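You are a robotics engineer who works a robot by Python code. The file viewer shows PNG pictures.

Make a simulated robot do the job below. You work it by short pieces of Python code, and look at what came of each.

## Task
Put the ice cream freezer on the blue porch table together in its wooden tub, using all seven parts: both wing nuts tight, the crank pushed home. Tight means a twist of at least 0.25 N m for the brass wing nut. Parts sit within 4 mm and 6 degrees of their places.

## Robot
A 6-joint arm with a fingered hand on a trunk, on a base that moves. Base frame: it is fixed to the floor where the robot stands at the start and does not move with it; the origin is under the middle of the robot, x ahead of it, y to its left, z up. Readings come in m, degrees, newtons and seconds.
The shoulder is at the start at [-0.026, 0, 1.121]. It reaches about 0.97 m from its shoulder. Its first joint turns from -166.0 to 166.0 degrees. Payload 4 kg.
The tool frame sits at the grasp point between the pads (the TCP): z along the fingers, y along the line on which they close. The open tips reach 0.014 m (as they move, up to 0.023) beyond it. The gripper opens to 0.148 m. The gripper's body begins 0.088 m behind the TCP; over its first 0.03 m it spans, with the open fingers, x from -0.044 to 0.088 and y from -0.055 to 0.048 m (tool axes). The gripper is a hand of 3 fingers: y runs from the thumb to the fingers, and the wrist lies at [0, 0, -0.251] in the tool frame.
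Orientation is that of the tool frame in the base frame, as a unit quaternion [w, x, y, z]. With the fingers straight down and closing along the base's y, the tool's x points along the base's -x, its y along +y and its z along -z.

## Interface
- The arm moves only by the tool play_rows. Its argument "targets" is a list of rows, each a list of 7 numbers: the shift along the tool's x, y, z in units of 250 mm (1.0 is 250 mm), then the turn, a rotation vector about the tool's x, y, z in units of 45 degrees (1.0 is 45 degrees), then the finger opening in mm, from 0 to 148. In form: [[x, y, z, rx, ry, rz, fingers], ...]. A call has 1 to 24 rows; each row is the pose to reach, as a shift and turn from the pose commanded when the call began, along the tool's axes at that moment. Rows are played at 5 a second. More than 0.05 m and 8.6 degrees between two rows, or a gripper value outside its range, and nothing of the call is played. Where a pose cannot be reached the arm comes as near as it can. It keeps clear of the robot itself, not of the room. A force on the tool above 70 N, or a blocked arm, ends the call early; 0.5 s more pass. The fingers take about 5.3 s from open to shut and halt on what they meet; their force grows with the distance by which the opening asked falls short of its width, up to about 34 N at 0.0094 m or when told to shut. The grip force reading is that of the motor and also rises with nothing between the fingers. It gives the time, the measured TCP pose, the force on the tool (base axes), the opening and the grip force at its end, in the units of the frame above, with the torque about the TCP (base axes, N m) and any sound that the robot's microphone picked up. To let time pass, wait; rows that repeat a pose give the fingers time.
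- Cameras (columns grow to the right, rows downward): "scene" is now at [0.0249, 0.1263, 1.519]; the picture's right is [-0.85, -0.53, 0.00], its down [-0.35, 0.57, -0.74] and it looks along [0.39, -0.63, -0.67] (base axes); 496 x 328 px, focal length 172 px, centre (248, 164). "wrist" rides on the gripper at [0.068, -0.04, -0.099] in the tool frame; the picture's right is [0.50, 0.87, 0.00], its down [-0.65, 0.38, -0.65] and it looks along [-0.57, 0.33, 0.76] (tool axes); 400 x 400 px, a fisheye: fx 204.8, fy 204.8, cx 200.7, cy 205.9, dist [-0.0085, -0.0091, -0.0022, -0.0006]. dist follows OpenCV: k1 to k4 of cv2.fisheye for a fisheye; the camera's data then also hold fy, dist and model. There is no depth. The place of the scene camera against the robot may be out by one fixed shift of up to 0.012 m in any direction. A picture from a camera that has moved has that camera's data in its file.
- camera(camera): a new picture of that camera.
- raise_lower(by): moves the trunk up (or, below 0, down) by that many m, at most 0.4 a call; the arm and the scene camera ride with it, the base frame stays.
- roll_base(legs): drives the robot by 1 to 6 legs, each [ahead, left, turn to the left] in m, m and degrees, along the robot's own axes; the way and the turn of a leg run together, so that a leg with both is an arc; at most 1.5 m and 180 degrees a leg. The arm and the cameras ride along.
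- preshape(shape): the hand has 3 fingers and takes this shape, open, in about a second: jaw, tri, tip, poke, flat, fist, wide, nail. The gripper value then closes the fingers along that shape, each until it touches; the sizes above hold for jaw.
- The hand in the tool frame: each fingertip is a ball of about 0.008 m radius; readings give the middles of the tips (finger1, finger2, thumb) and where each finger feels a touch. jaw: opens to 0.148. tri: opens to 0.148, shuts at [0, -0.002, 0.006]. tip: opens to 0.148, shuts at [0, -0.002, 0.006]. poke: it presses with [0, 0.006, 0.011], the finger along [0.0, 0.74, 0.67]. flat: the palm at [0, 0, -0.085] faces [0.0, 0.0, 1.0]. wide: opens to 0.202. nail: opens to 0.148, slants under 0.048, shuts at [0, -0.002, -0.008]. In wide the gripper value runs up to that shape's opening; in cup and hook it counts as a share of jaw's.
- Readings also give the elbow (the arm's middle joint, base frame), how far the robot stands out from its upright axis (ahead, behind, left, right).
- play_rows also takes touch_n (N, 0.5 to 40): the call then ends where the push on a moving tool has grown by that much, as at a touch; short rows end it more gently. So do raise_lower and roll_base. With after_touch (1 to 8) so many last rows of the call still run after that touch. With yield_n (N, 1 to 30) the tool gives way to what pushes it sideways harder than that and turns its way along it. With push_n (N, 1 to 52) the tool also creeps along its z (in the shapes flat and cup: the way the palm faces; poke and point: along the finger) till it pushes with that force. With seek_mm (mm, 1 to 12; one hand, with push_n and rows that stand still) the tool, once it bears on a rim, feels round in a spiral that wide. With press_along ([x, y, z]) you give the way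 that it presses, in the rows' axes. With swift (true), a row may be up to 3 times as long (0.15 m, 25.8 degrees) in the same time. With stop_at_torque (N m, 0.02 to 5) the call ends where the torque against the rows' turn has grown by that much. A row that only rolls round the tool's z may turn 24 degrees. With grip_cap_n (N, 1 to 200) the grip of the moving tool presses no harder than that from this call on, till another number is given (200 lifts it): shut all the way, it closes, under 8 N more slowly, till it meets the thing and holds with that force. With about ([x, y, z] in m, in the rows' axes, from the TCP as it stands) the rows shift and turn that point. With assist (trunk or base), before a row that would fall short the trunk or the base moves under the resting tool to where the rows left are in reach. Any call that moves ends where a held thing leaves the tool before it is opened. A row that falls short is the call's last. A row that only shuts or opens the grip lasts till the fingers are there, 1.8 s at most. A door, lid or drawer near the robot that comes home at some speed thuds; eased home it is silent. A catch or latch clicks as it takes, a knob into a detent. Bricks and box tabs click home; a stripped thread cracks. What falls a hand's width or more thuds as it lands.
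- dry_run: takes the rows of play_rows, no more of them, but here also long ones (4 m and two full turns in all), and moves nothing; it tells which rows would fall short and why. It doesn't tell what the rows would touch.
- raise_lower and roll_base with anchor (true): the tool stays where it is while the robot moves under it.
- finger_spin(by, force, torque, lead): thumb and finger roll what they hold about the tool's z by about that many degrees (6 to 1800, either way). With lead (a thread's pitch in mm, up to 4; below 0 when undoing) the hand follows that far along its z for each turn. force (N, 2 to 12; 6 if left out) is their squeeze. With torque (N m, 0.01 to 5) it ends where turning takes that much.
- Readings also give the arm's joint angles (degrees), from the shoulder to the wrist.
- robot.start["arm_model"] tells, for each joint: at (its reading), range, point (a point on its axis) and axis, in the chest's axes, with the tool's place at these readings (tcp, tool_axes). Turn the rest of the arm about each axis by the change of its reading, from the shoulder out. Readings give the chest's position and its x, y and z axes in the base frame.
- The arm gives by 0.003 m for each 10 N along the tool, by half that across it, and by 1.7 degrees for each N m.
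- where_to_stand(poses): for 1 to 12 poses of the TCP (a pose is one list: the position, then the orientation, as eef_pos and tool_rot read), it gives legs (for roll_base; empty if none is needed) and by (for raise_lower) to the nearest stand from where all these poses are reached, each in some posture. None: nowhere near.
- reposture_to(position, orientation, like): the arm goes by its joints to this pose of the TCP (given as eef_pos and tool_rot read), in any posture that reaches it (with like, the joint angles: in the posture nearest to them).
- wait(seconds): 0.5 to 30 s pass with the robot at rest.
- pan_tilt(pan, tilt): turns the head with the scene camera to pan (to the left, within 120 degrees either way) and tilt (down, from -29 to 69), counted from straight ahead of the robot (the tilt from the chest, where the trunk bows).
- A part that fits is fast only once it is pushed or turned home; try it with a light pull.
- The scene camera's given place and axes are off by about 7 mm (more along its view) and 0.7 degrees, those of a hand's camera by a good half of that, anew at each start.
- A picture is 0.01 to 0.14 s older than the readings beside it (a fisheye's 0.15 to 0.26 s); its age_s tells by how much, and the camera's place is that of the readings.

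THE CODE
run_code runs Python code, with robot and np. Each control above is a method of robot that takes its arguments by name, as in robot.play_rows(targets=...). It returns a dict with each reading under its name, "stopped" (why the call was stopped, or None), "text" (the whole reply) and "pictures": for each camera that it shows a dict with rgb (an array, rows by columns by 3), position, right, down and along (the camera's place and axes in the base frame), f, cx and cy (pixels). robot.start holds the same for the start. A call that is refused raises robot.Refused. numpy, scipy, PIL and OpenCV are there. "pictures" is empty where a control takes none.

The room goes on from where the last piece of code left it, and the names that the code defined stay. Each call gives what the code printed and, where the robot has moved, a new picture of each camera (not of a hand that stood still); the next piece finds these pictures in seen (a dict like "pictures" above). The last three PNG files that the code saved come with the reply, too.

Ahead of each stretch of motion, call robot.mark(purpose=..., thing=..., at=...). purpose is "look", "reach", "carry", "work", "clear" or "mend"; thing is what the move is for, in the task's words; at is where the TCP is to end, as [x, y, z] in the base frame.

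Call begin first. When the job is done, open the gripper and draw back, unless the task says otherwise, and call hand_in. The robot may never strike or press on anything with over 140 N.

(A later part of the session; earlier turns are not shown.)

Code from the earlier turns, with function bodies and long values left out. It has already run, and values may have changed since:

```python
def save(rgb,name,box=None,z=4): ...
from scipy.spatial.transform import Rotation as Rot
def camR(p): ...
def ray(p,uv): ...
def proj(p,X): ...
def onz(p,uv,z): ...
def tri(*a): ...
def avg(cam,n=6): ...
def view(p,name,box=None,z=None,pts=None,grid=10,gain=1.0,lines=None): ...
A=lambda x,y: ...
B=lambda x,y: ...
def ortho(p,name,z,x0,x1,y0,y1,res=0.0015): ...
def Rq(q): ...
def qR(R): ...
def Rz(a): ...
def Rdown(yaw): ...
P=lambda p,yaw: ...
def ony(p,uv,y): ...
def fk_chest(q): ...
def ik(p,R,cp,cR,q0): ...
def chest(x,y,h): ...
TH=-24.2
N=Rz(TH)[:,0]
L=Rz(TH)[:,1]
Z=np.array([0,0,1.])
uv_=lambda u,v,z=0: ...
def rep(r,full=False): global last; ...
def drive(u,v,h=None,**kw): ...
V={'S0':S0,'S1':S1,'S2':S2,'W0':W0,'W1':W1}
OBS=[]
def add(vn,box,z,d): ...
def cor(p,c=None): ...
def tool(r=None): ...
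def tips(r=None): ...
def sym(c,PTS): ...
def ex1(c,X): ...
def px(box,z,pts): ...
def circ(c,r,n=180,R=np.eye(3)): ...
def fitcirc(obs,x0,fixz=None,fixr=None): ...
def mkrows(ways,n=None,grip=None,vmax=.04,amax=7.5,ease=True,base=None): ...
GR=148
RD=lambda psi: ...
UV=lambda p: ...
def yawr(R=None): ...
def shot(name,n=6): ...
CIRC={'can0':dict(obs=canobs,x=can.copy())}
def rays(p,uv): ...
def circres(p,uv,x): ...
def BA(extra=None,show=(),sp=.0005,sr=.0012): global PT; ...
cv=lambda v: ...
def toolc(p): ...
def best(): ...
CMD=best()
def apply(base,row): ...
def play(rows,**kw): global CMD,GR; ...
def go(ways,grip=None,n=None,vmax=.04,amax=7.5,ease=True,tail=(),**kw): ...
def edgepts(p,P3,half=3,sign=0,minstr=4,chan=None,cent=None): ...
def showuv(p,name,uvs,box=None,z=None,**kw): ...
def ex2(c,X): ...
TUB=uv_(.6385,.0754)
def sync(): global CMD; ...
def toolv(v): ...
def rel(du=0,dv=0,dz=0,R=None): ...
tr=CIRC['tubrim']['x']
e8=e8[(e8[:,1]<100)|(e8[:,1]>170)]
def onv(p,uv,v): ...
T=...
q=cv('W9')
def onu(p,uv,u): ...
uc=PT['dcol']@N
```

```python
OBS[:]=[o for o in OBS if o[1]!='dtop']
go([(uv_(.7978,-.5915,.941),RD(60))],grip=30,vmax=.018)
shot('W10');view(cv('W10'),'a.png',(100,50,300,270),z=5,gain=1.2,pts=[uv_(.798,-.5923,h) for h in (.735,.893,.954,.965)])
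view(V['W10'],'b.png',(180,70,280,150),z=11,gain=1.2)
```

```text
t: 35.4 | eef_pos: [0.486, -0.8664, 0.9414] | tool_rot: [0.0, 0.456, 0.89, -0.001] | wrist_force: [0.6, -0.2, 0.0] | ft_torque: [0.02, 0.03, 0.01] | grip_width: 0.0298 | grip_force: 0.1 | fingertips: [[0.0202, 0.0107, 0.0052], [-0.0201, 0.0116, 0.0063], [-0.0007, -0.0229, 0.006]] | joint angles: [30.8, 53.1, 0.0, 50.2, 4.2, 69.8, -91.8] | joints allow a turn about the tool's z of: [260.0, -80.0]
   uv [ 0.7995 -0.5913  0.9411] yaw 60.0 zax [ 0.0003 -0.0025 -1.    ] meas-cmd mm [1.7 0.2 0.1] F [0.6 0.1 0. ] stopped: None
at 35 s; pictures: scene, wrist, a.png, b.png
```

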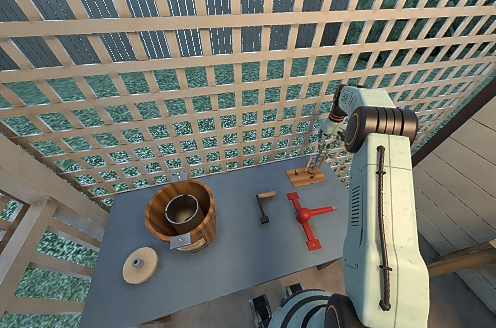

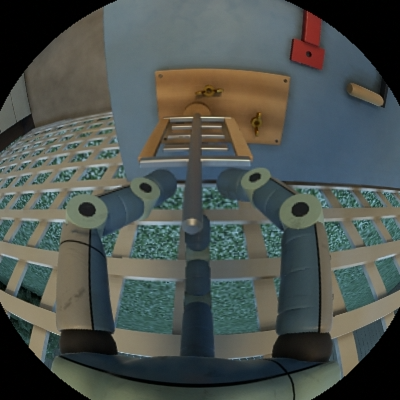

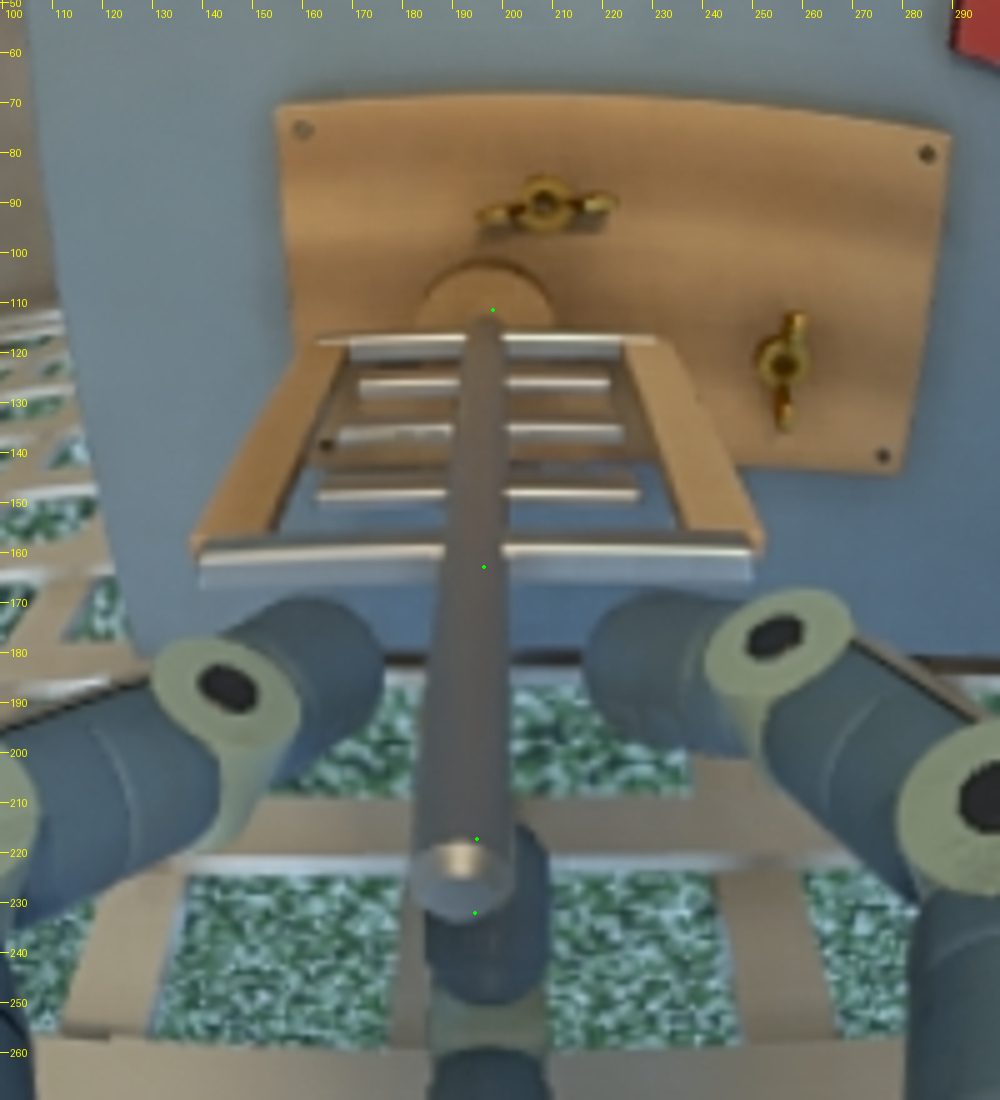

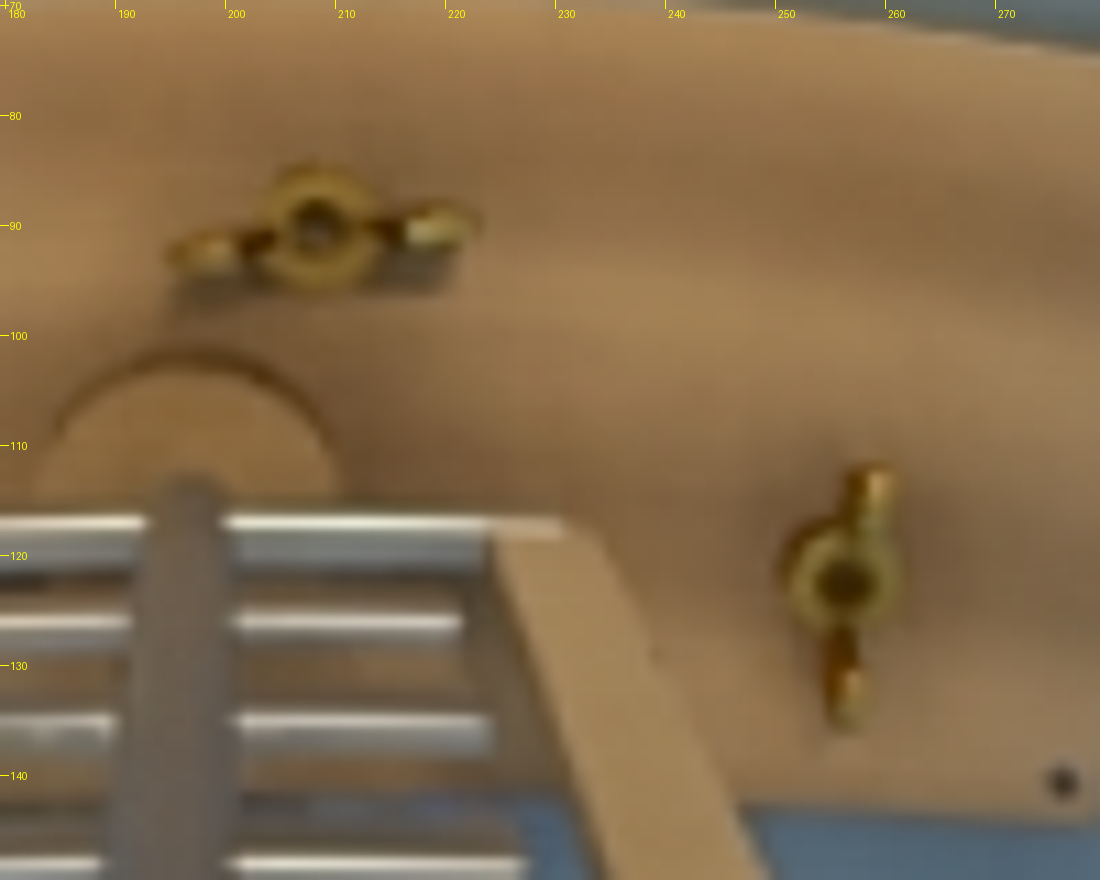

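```python
add('W9',(120,40),7,dict(dtop=(484,803),barL=(243,630),barR=(770,620)))
add('W10',(100,50),5,dict(dtop=(459,897),barL=(200,577),barR=(751,568),bdFR=(275,106),bdFL=(951,134),bdBL=(899,475),scFL=(927,153),dcol=(485,323)))
add('W10',(180,70),11,dict(n2=(320,231),n1=(845,584)))
add('W10',(0,0),1,dict(fhf=(308.3,54.3)))
BA(ex2,['n1','n2','dcol','dtop','barL','barR','bdFL','bdBL','bdFR'],sp=.0008)
p,R=toolv('W10');print(UV(p),UV(PT['dtop']-p),UV((PT['barL']+PT['barR'])/2-p),UV(PT['dcol']-p))
```

```text
rms 0.7842256162743325 {'S': array([ 0.0089,  0.0014,  0.01  , -0.0139,  0.0103, -0.0052]), 'W': array([ 0.0022, -0.0051,  0.0034, -0.0069,  0.0029,  0.0065])} sd [0.0002 0.0006 0.0008 0.0013 0.0011 0.0012]
can0 [ 0.3173 -0.4426  0.9107  0.0553] uv [ 0.4709 -0.2736  0.9107] [0.0005 0.0005 0.001  0.0002]
tubrim [ 0.6147 -0.194   0.9452  0.1045] uv [0.6402 0.075  0.9452] [0.0005 0.0007 0.0013 0.0004]
barL uv [ 0.8017 -0.6401  0.8861] [0.0014 0.0019 0.004 ] [('W9', 0.1), ('W10', 0.1)]
barR uv [ 0.8021 -0.5461  0.8839] [0.0019 0.0007 0.0036] [('W9', 0.1), ('W10', 0.1)]
bdBL uv [ 0.8494 -0.4539  0.7269] [0.001  0.0008 0.0016] [('S2', 0.5), ('S1', 0.2), ('W1', 0.5), ('S0', 0.3), ('W8', 0.2), ('W9', 0.2), ('W10', 0.4)]
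bdFL uv [ 0.7311 -0.4536  0.7262] [0.0007 0.0007 0.0014] [('S2', 0.5), ('S1', 0.5), ('W1', 0.2), ('S0', 0.5), ('W2', 0.4), ('W3', 0.2), ('W8', 0.4), ('W9', 0.4), ('W10', 0.1)]
bdFR uv [ 0.7316 -0.6531  0.726 ] [0.0008 0.0009 0.0016] [('S2', 0.1), ('S1', 0.2), ('W1', 0.5), ('S0', 0.2), ('W0', 1.1), ('W3', 0.3), ('W4', 0.3), ('W8', 0.7), ('W9', 0.6), ('W10', 0.1)]
dcol uv [ 0.8006 -0.5935  0.7347] [0.001  0.0009 0.0023] [('W8', 0.2), ('S1', 0.5), ('W9', 1.4), ('W10', 0.3)]
dtop uv [ 0.802  -0.5934  0.9585] [0.0013 0.0009 0.0019] [('W9', 0.0), ('W10', 0.0)]
n1 uv [ 0.8114 -0.5024  0.7362] [0.0009 0.0008 0.0017] [('S2', 0.3), ('S1', 0.4), ('W1', 0.5), ('S0', 0.3), ('W8', 0.3), ('W9', 0.1), ('W10', 0.1)]
n2 uv [ 0.7644 -0.5762  0.7352] [0.0008 0.0008 0.0018] [('S2', 0.2), ('S1', 0.2), ('W1', 0.2), ('S0', 0.1), ('W8', 0.5), ('W9', 0.2), ('W10', 0.1)]
[ 0.7998 -0.5908  0.9409] [ 0.0022 -0.0027  0.0176] [ 0.002  -0.0023 -0.0559] [ 0.0008 -0.0027 -0.2062]
at 35 s; pictures: none, as the robot has not moved
```

```python
go([rel(.002,-.0025,0)],n=2,grip=20,tail=(0,0,0),grip_cap_n=24)
shot('W11');view(cv('W11'),'a.png',(100,50,300,270),z=5,gain=1.2)
```

```text
t: 37.7 | eef_pos: [0.4877, -0.8694, 0.9402] | tool_rot: [-0.001, 0.456, 0.89, -0.001] | wrist_force: [-0.8, 0.3, -0.2] | mean force: [-0.07, -0.28, 0.04] | ft_torque: [-0.03, -0.02, -0.04] | grip_width: 0.0184 | grip_force: 23.9 | fingertips: [[0.0086, 0.0046, 0.0025], [-0.0081, 0.0053, 0.0031], [0.0003, -0.0127, 0.0033]] | touch: [[0.005, 0.001, 0.0032], [-0.0051, 0.0024, 0.0032], [-0.0009, -0.0079, 0.0028]] | joint angles: [30.9, 53.7, 0.0, 49.3, 4.2, 70.3, -91.8] | joints allow a turn about the tool's z of: [260.0, -80.0]
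   uv [ 0.8006 -0.5935  0.9401] yaw 59.9 zax [-0.0008 -0.0015 -1.    ] meas-cmd mm [ 0.8  0.5 -0.9] F [-0.9 -0.1 -0.2] stopped: None
at 38 s; pictures: scene, wrist, a.png
```

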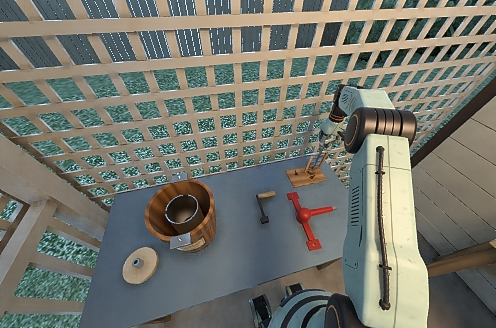

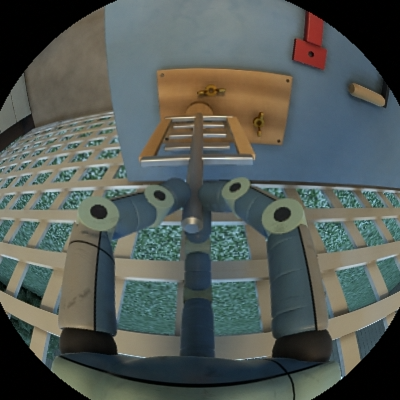

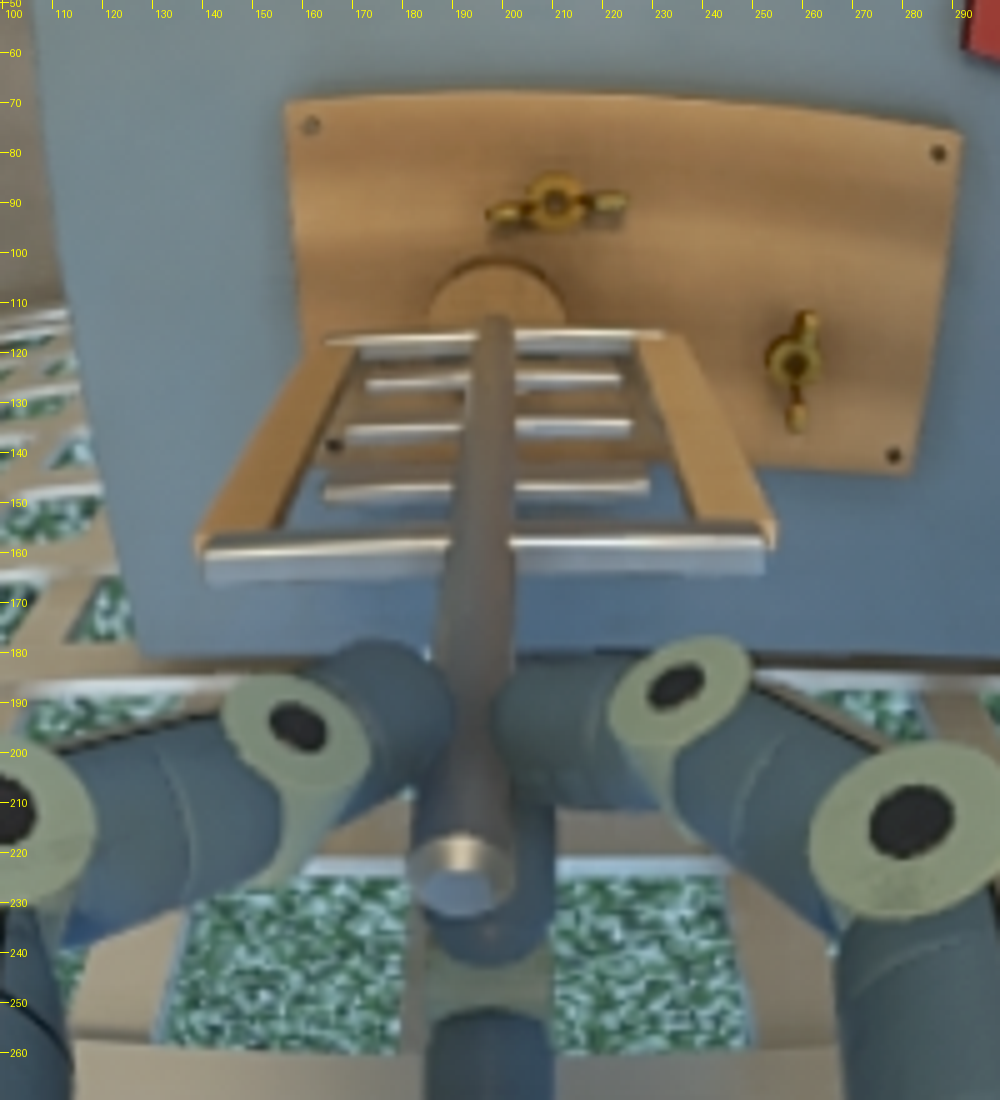

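```python
robot.mark(purpose='carry',thing='dasher',at=list(uv_(.639,.074,.965)))
rows=mkrows([rel(0,0,.035)],n=4,grip=0,base=CMD)
b0=rel(0,0,.035)
def chain(segs,grip=None):
    """segs: list of (ways, kwargs) played one after the other in one call"""
    out=[];b=CMD
    for ways,kw in segs:
        kw=dict(kw);kw.setdefault('grip',GR if grip is None else grip)
        for r in mkrows(ways,base=b,**kw):
            p,R=apply(b,r);out.append([float(v) for v in np.r_[CMD[1].T@(p-CMD[0])/.25,np.degrees(Rot.from_matrix(CMD[1].T@R).as_rotvec())/45,r[6]]])
        b=(np.array(ways[-1][0]),ways[-1][1])
    assert len(out)<=24,len(out)
    return out
r=play(chain([([rel(0,0,.03)],dict(n=3,ease=False)),([(uv_(.79,-.57,1.03),RD(60)),(uv_(.76,-.47,1.12),RD(60)),(uv_(.71,-.28,1.19),RD(60)),(uv_(.66,-.05,1.195),RD(60)),(uv_(.639,.075,1.185),RD(60))],dict(vmax=.043))]))
shot('W12');view(cv('W12'),'a.png',(100,20,300,270),z=5,gain=1.5)
```

```text
t: 42.9 | eef_pos: [0.614, -0.1917, 1.185] | tool_rot: [0.0, 0.456, 0.89, -0.001] | wrist_force: [0.3, 0.3, -2.0] | ft_torque: [0.0, -0.02, 0.05] | grip_width: 0.0178 | grip_force: 24.0 | fingertips: [[0.0075, 0.0039, 0.0028], [-0.0092, 0.0042, 0.0032], [0.0003, -0.0127, 0.0033]] | touch: [[0.0039, 0.0009, 0.0028], [-0.005, 0.0014, 0.0032], [-0.0007, -0.0089, 0.0032]] | joint angles: [-40.5, 18.9, 0.0, 72.5, -5.3, 82.8, -18.9] | joints allow a turn about the tool's z of: [190.0, -150.0]
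   uv [0.6387 0.0767 1.1858] yaw 59.9 zax [ 0.001  -0.0021 -1.    ] meas-cmd mm [-0.3  1.7  0.8] F [ 0.2  0.4 -2. ] stopped: None
at 43 s; pictures: scene, wrist, a.png
```

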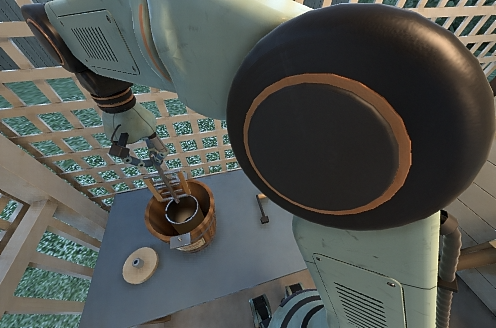

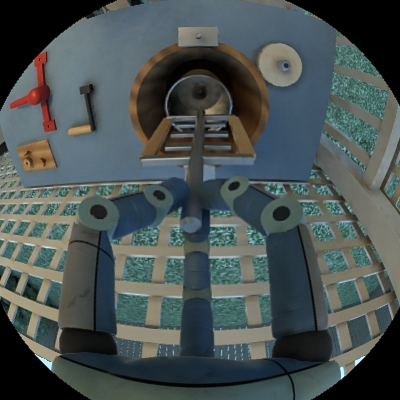

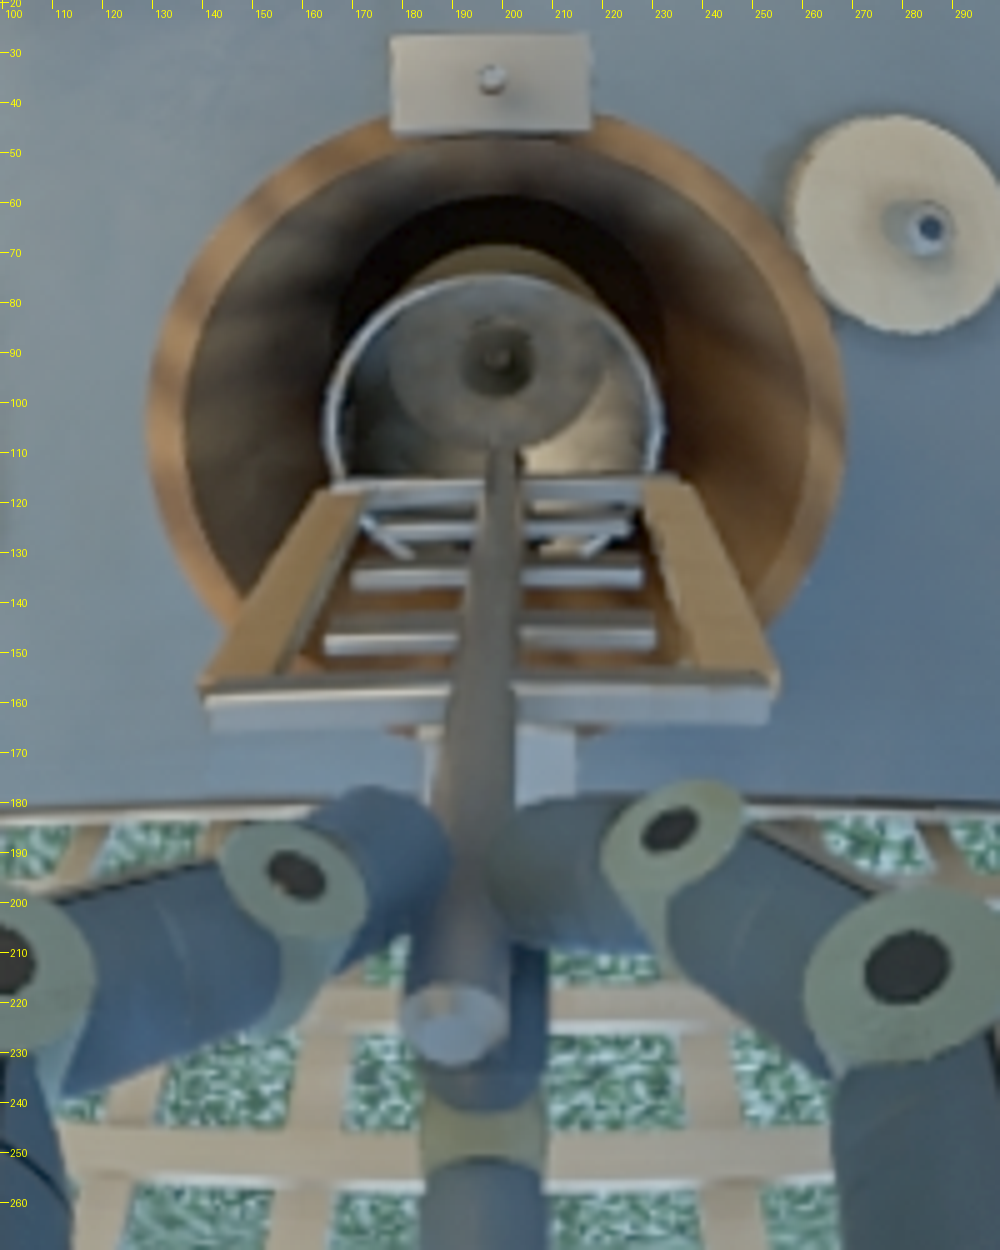

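```python
q=cv('W12');p,R=toolv('W12');print('tcp',UV(p))
P12=lambda *xy:px((100,20),5,[xy])[0]
print('top',UV(onz(q,P12(455,1043),p[2]+.018)))
a=onz(q,P12(210,720),p[2]-.0555);b=onz(q,P12(769,711),p[2]-.0555);print('bar',UV((a+b)/2),np.linalg.norm(a-b))
print('tip',UV(onz(q,P12(505,462),p[2]-.215)))
print('lowbar',UV(onz(q,P12(503,486),p[2]-.18)))
q10=cv('W10');print('lowbar at rest',UV(onz(q10,px((100,50),5,[(485,343)])[0],.9409-.18)))
c12=edgepts(q,circ(TUB+Z*.929,.054,60),half=2,sign=1,minstr=8);c12=c12[c12[:,1]<113]
x,e=fitcirc([(q,c12)],tr,fixr=.0538,fixz=.929);print('can',UV(x[:3]),e)
e12=edgepts(q,circ(tr[:3],tr[3],70),half=3,sign=1,minstr=2);e12=e12[(e12[:,1]<140)&(e12[:,1]>50)]
x,e=fitcirc([(q,e12)],tr,fixr=tr[3]);print('tub',UV(x[:3]),e)
print('socket',UV(onz(q,P12(498,357),.75)),'stud',UV(onz(q,P12(491,77),.9688)))
lo=edgepts(q,circ(uv_(.555,.285,.735),.063,50),half=4,sign=-1,minstr=6);x,e=fitcirc([(q,lo)],[.62,.03,.735,.06],fixz=.735);print('lid',UV(x[:3]),x[3],e)
print('lid hub',UV(onz(q,P12(930,228),.765)))
```

```text
tcp [0.6387 0.0765 1.1866]
top [0.6397 0.0734 1.2046]
bar [0.6392 0.0763 1.1311] 0.09491381553182125
tip [0.6394 0.0797 0.9716]
lowbar [0.637  0.0791 1.0066]
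lowbar at rest [ 0.7997 -0.5931  0.7609]
can [0.6401 0.0759 0.929 ] 0.17
tub [0.6402 0.0769 0.9469] 0.14
socket [0.6411 0.077  0.75  ] stud [0.518  0.0765 0.9688]
lid [0.5515 0.2883 0.735 ] 0.06209946760224196 0.28
lid hub [0.5514 0.2896 0.765 ]
at 43 s; pictures: none, as the robot has not moved
```

```python
def align(a,b):
    a=a/np.linalg.norm(a);b=b/np.linalg.norm(b);c=np.cross(a,b);return Rot.from_rotvec(c/max(np.linalg.norm(c),1e-12)*np.arctan2(np.linalg.norm(c),a@b)).as_matrix()
Rfix=align(uv_(-.005,.028,-1),-Z)
go([rel(.0007,.0017,-.06,Rfix@CMD[1])],vmax=.02)
shot('W13');q=cv('W13');p,R=toolv('W13')
c13=edgepts(q,circ(TUB+Z*.929,.054,60),half=2,sign=1,minstr=8);c13=c13[c13[:,1]<113]
x,e=fitcirc([(q,c13)],tr,fixr=.0538,fixz=.929);print('can',UV(x[:3]),e,'tcp',UV(p))
view(q,'a.png',(130,60,270,250),z=6,gain=1.5,pts=[np.r_[x[:2],h] for h in (.75,p[2]-.215,p[2]-.18,p[2]-.0555,p[2]+.018)])
```

```text
t: 44.6 | eef_pos: [0.6151, -0.194, 1.1253] | tool_rot: [0.0, 0.457, 0.889, -0.014] | wrist_force: [0.1, 0.1, -2.2] | ft_torque: [0.01, 0.03, 0.01] | grip_width: 0.0178 | grip_force: 24.0 | fingertips: [[0.0075, 0.0039, 0.0028], [-0.0075, 0.0034, 0.0031], [0.0002, -0.0131, 0.0051]] | touch: [[0.0047, 0.0004, 0.0026], [-0.0052, 0.0008, 0.0032], [-0.0005, -0.0091, 0.0035]] | joint angles: [-40.3, 20.7, 0.0, 79.6, -6.5, 74.8, -17.9] | joints allow a turn about the tool's z of: [190.0, -150.0]
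   uv [0.6409 0.0754 1.1255] yaw 59.8 zax [-0.0002 -0.0276 -0.9996] meas-cmd mm [ 1.2 -1.3  0.5] F [ 0.1  0.1 -2.2] stopped: None
can [0.6406 0.0751 0.929 ] 0.14 tcp [0.6413 0.0755 1.1256]
at 45 s; pictures: scene, wrist, a.png
```

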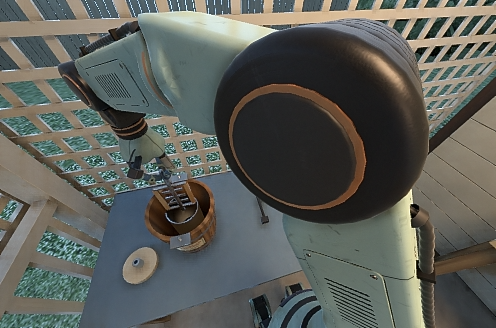

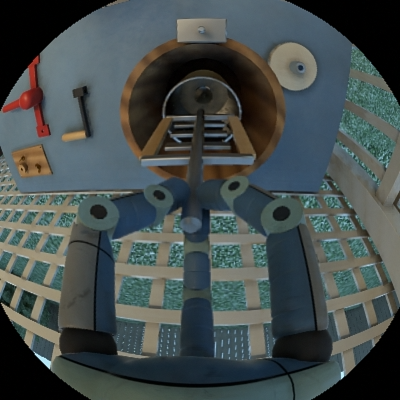

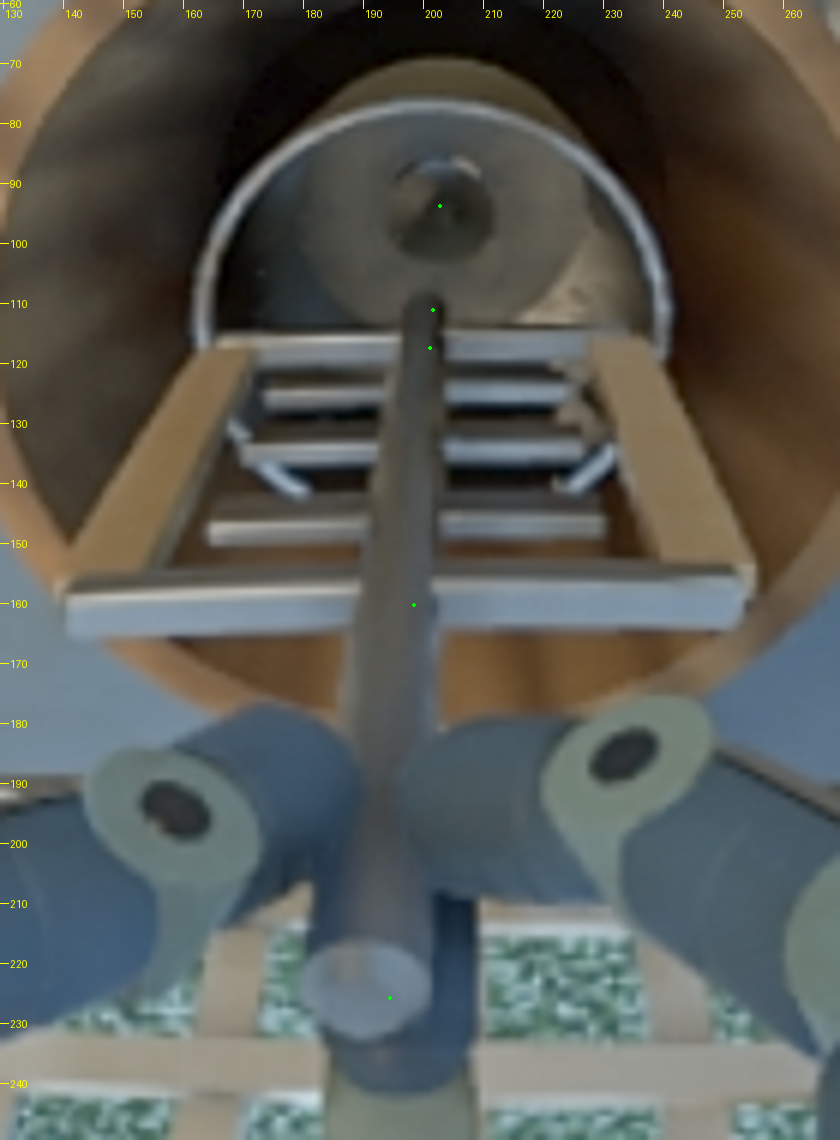

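```python
go([rel(-.0007,.0018,-.005),rel(-.0007,.0018,-.175)],n=23,ease=False,touch_n=4)
shot('W14');q=cv('W14');p,R=toolv('W14')
view(q,'a.png',z=3,grid=50,gain=1.5,pts=[np.r_[x[:2],h] for h in (p[2]-.215,p[2]-.18,p[2]-.0555,p[2]+.018)])
```

```text
t: 52.0 | eef_pos: [0.6167, -0.1908, 0.9636] | tool_rot: [0.001, 0.457, 0.889, -0.013] | wrist_force: [0.0, -0.5, -2.5] | ft_torque: [0.01, -0.01, -0.01] | grip_width: 0.0177 | grip_force: 24.1 | fingertips: [[0.0075, 0.0039, 0.0028], [-0.009, 0.004, 0.003], [0.0005, -0.0125, 0.004]] | touch: [[0.0042, 0.0009, 0.0034], [-0.0042, 0.0008, 0.0038], [0.0002, -0.0088, 0.0028]] | joint angles: [-39.0, 30.2, 0.0, 92.4, -7.8, 52.5, -16.2] | joints allow a turn about the tool's z of: [180.0, -150.0] | stopped in row 23: the force on the tool changed by as much as was asked; the commanded pose now lies on the row's line, as far along as the tool got
   uv [0.6404 0.0784 0.9637] yaw 59.8 zax [ 0.0006 -0.0259 -0.9997] meas-cmd mm [0. 0. 0.] F [ 0.2 -0.5 -2.5] stopped: stopped in row 23: the force on the tool changed by as much as was asked; the commanded pose now lies on the row's line, as far along as the tool got
at 52 s; pictures: scene, wrist, a.png
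```

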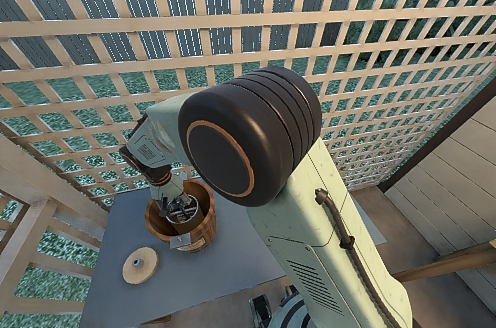

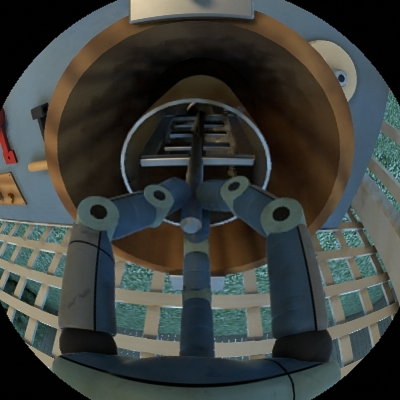

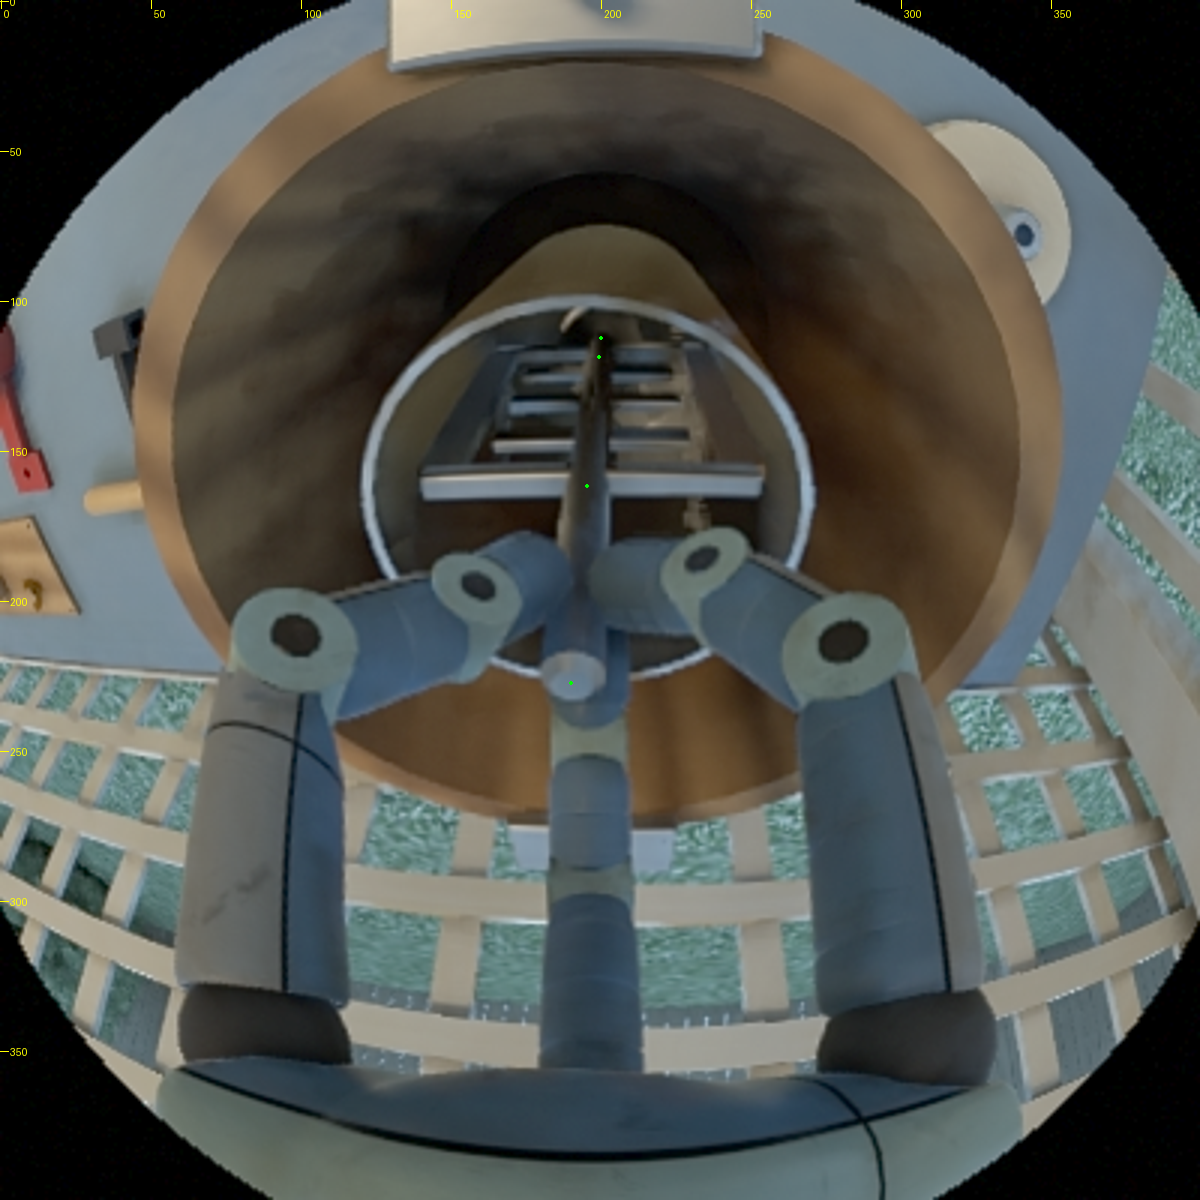

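```python
go([rel(.0005,-.0008,-.002)],n=2,tail=(40,))
shot('W15')
robot.mark(purpose='clear',thing='dasher',at=list(uv_(.64,.078,1.02)))
go([rel(0,0,.058,RD(60))],grip=50,vmax=.025)
shot('W16')
for v,f in(('W15','a.png'),('W16','b.png')): view(cv(v),f,(110,60,290,260),z=5,gain=1.5,pts=[np.r_[x[:2],h] for h in (.748,.9075,.981)])
```

```text
t: 54.4 | eef_pos: [0.6168, -0.189, 0.9585] | tool_rot: [0.001, 0.457, 0.889, -0.013] | wrist_force: [-0.7, -0.1, 0.6] | ft_torque: [-0.03, 0.04, 0.01] | grip_width: 0.0406 | grip_force: 0.0 | fingertips: [[0.024, 0.0144, 0.0063], [-0.0241, 0.0136, 0.0064], [0.0001, -0.0274, 0.0065]] | joint angles: [-38.9, 30.5, 0.0, 92.5, -7.8, 52.1, -16.2] | joints allow a turn about the tool's z of: [180.0, -150.0]
   uv [0.6406 0.0789 0.959 ] yaw 59.8 zax [ 0.0006 -0.0263 -0.9997] meas-cmd mm [-0.3  1.3 -2.8] F [-0.6 -0.4  0.6] stopped: None
t: 55.8 | eef_pos: [0.6147, -0.1907, 1.0173] | tool_rot: [0.002, 0.456, 0.89, -0.001] | wrist_force: [-0.2, -0.8, -0.2] | ft_torque: [0.03, 0.0, 0.02] | grip_width: 0.0505 | grip_force: 0.1 | fingertips: [[0.0288, 0.0171, 0.0064], [-0.0276, 0.0174, 0.0061], [-0.0006, -0.0329, 0.0065]] | joint angles: [-38.9, 25.3, 0.0, 90.6, -5.9, 58.1, -18.0] | joints allow a turn about the tool's z of: [190.0, -150.0]
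   uv [0.6393 0.0779 1.0175] yaw 59.9 zax [ 0.0035 -0.0019 -1.    ] meas-cmd mm [-1.6  0.4 -2.2] F [ 0.1 -0.8 -0.2] stopped: None
at 56 s; pictures: scene, wrist, a.png, b.png
```

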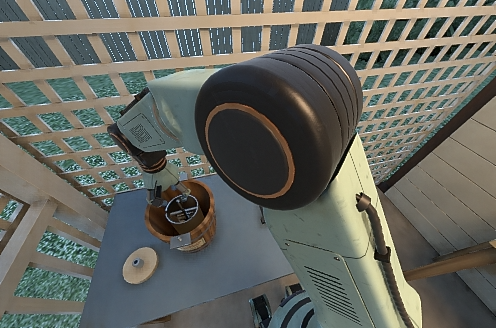

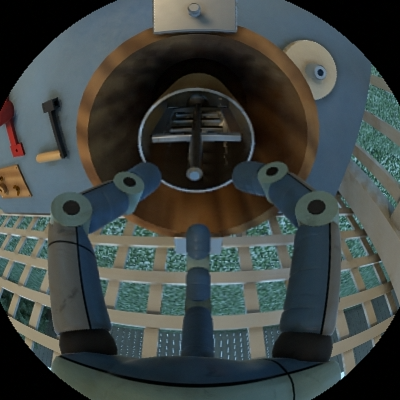

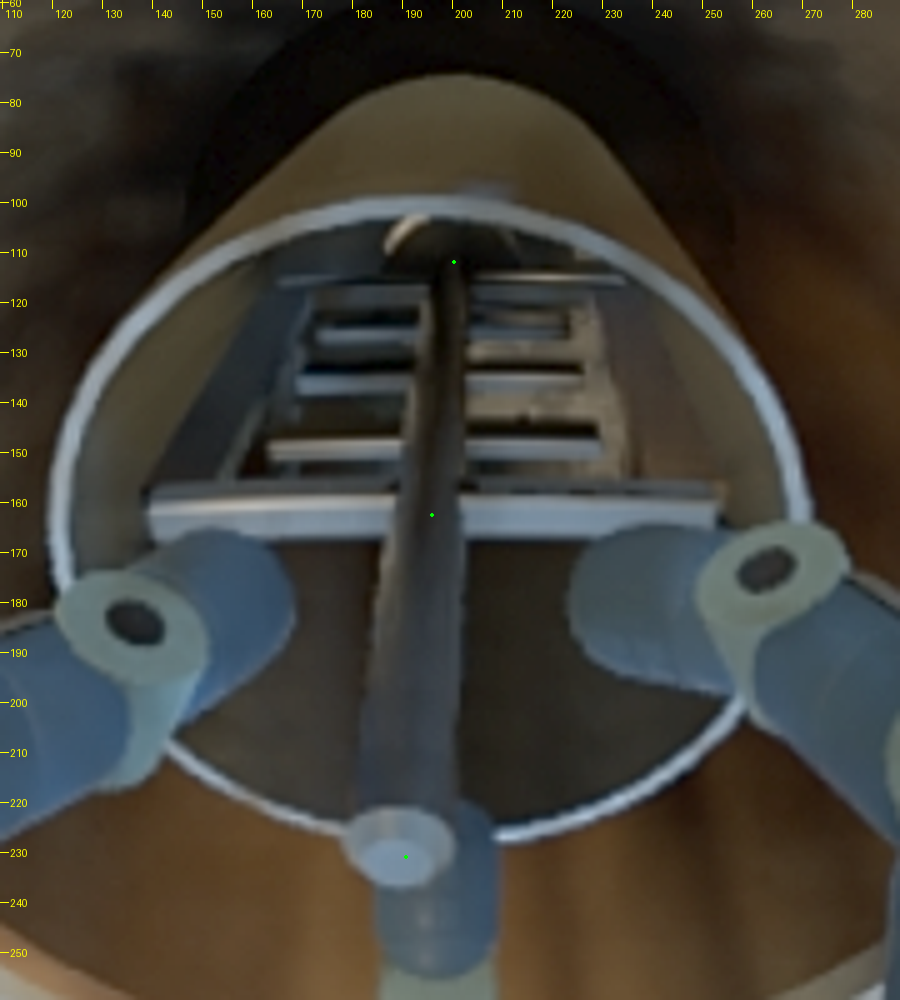

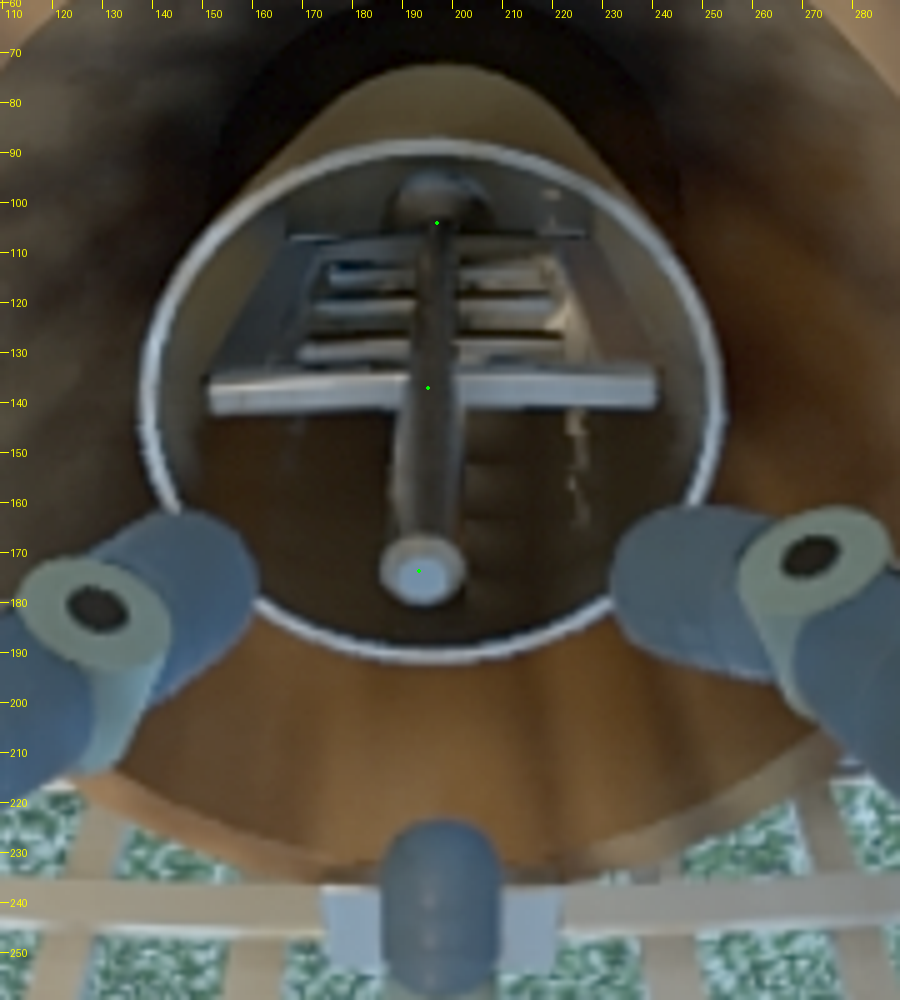

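```python
P_=lambda box,z,*xy:px(box,z,[xy])[0]
DT,e=tri((cv('W15'),P_((110,60),5,397,861)),(cv('W16'),P_((110,60),5,422,579)));print('dasher top',UV(DT),e)
LH,e=tri((cv('W12'),P12(930,228)),(cv('W14'),P_((0,0),3,1024,234)),(cv('W0'),P_((0,60),4,863,908)),(cv('S0'),P_((125,145),10,190,807)));print('lid hub',UV(LH),e)
robot.mark(purpose='reach',thing='lid',at=list(uv_(.5515,.289,.758)))
sync()
go([(uv_(.58,.22,1.02),RD(60)),(uv_(.553,.283,.96),RD(60)),(uv_(.5515,.289,.81),RD(60))],grip=50)
shot('W17');view(cv('W17'),'a.png',(90,40,310,260),z=5,gain=1.2,pts=[LH])
```

```text
dasher top [0.6417 0.0748 0.981 ] [0.0007, 0.0007]
lid hub [0.552  0.2873 0.7672] [0.0014, 0.0031, 0.0042, 0.0032]
t: 58.6 | eef_pos: [0.6203, 0.0375, 0.8087] | tool_rot: [0.001, 0.456, 0.89, -0.002] | wrist_force: [0.0, -0.5, 0.4] | ft_torque: [0.0, -0.01, -0.01] | grip_width: 0.0502 | grip_force: 0.2 | fingertips: [[0.0288, 0.0171, 0.0064], [-0.0276, 0.0174, 0.0061], [-0.0006, -0.0329, 0.0065]] | joint angles: [-57.2, 58.9, 0.0, 67.5, -8.8, 49.8, 2.8] | joints allow a turn about the tool's z of: [170.0, -170.0]
   uv [0.5509 0.2884 0.8085] yaw 59.9 zax [ 0.0009 -0.0034 -1.    ] meas-cmd mm [-0.6 -0.6 -1.5] F [ 0.2 -0.5  0.4] stopped: None
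at 59 s; pictures: scene, wrist, a.png
```

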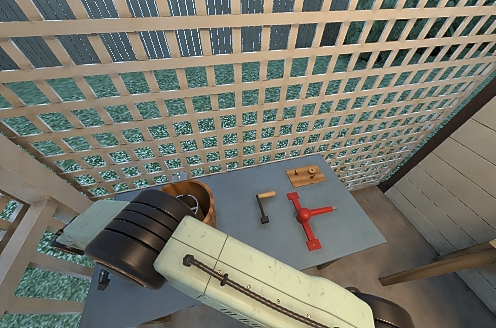

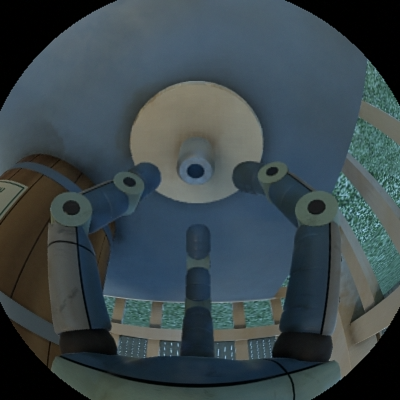

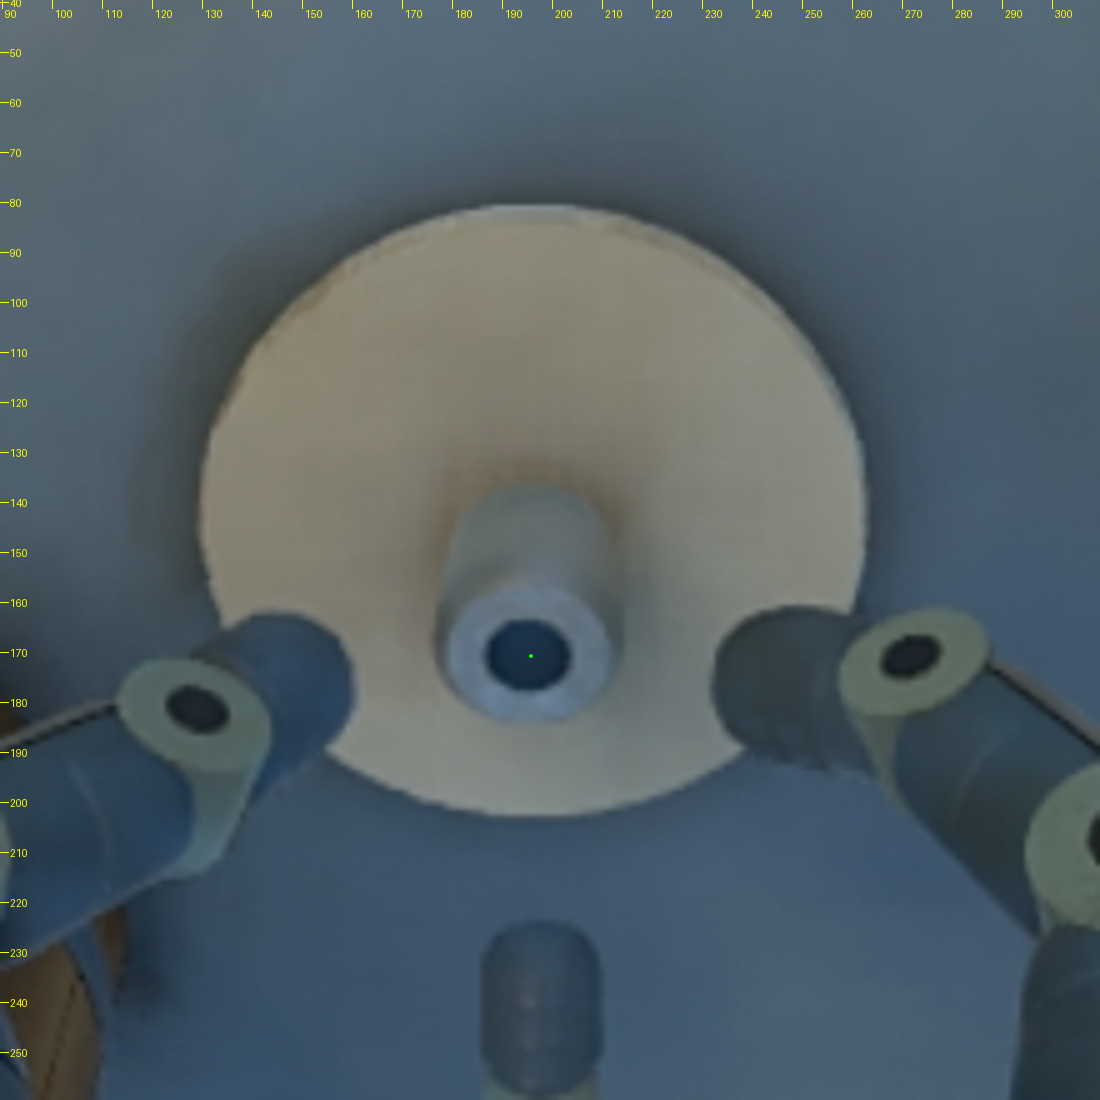

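```python
q=cv('W17')
lo=px((90,40),5,[(530,224),(400,240),(290,325),(212,440),(200,520),(867,510),(850,410),(770,305),(660,240),(535,816),(400,790),(680,787)])
x,e=fitcirc([(q,lo)],[.62,.03,.735,.06],fixz=.738);print('lid',UV(x[:3]),x[3],e, UV(onz(q,P_((90,40),5,528,655),.767)))
go([(uv_(.5523,.2873,.7615),RD(60))],grip=42,vmax=.015,tail=(10,10,10),grip_cap_n=22)
shot('W18');view(cv('W18'),'a.png',(90,40,310,260),z=5,gain=1.3,pts=[LH])
```

```text
lid [0.5491 0.2874 0.738 ] 0.06014497315111565 0.64 [0.5519 0.2869 0.767 ]
t: 61.3 | eef_pos: [0.6219, 0.0358, 0.7606] | tool_rot: [0.001, 0.456, 0.89, -0.002] | wrist_force: [0.0, 0.1, -0.2] | mean force: [0.39, 0.34, 0.43] | ft_torque: [0.02, -0.02, 0.01] | grip_width: 0.0281 | grip_force: 21.7 | fingertips: [[0.0185, 0.0097, 0.005], [-0.0164, 0.0094, 0.0046], [-0.0004, -0.0186, 0.005]] | touch: [[0.0138, 0.0071, 0.0054], [-0.0117, 0.0085, 0.0048], [-0.001, -0.0156, 0.0053]] | joint angles: [-56.5, 64.1, 0.0, 65.4, -9.2, 46.6, 2.8] | joints allow a turn about the tool's z of: [170.0, -170.0]
   uv [0.5522 0.2869 0.761 ] yaw 60.0 zax [ 0.0022 -0.0027 -1.    ] meas-cmd mm [-0.1 -0.4 -0.5] F [-0.   0.1 -0.2] stopped: None
at 61 s; pictures: scene, wrist, a.png
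```

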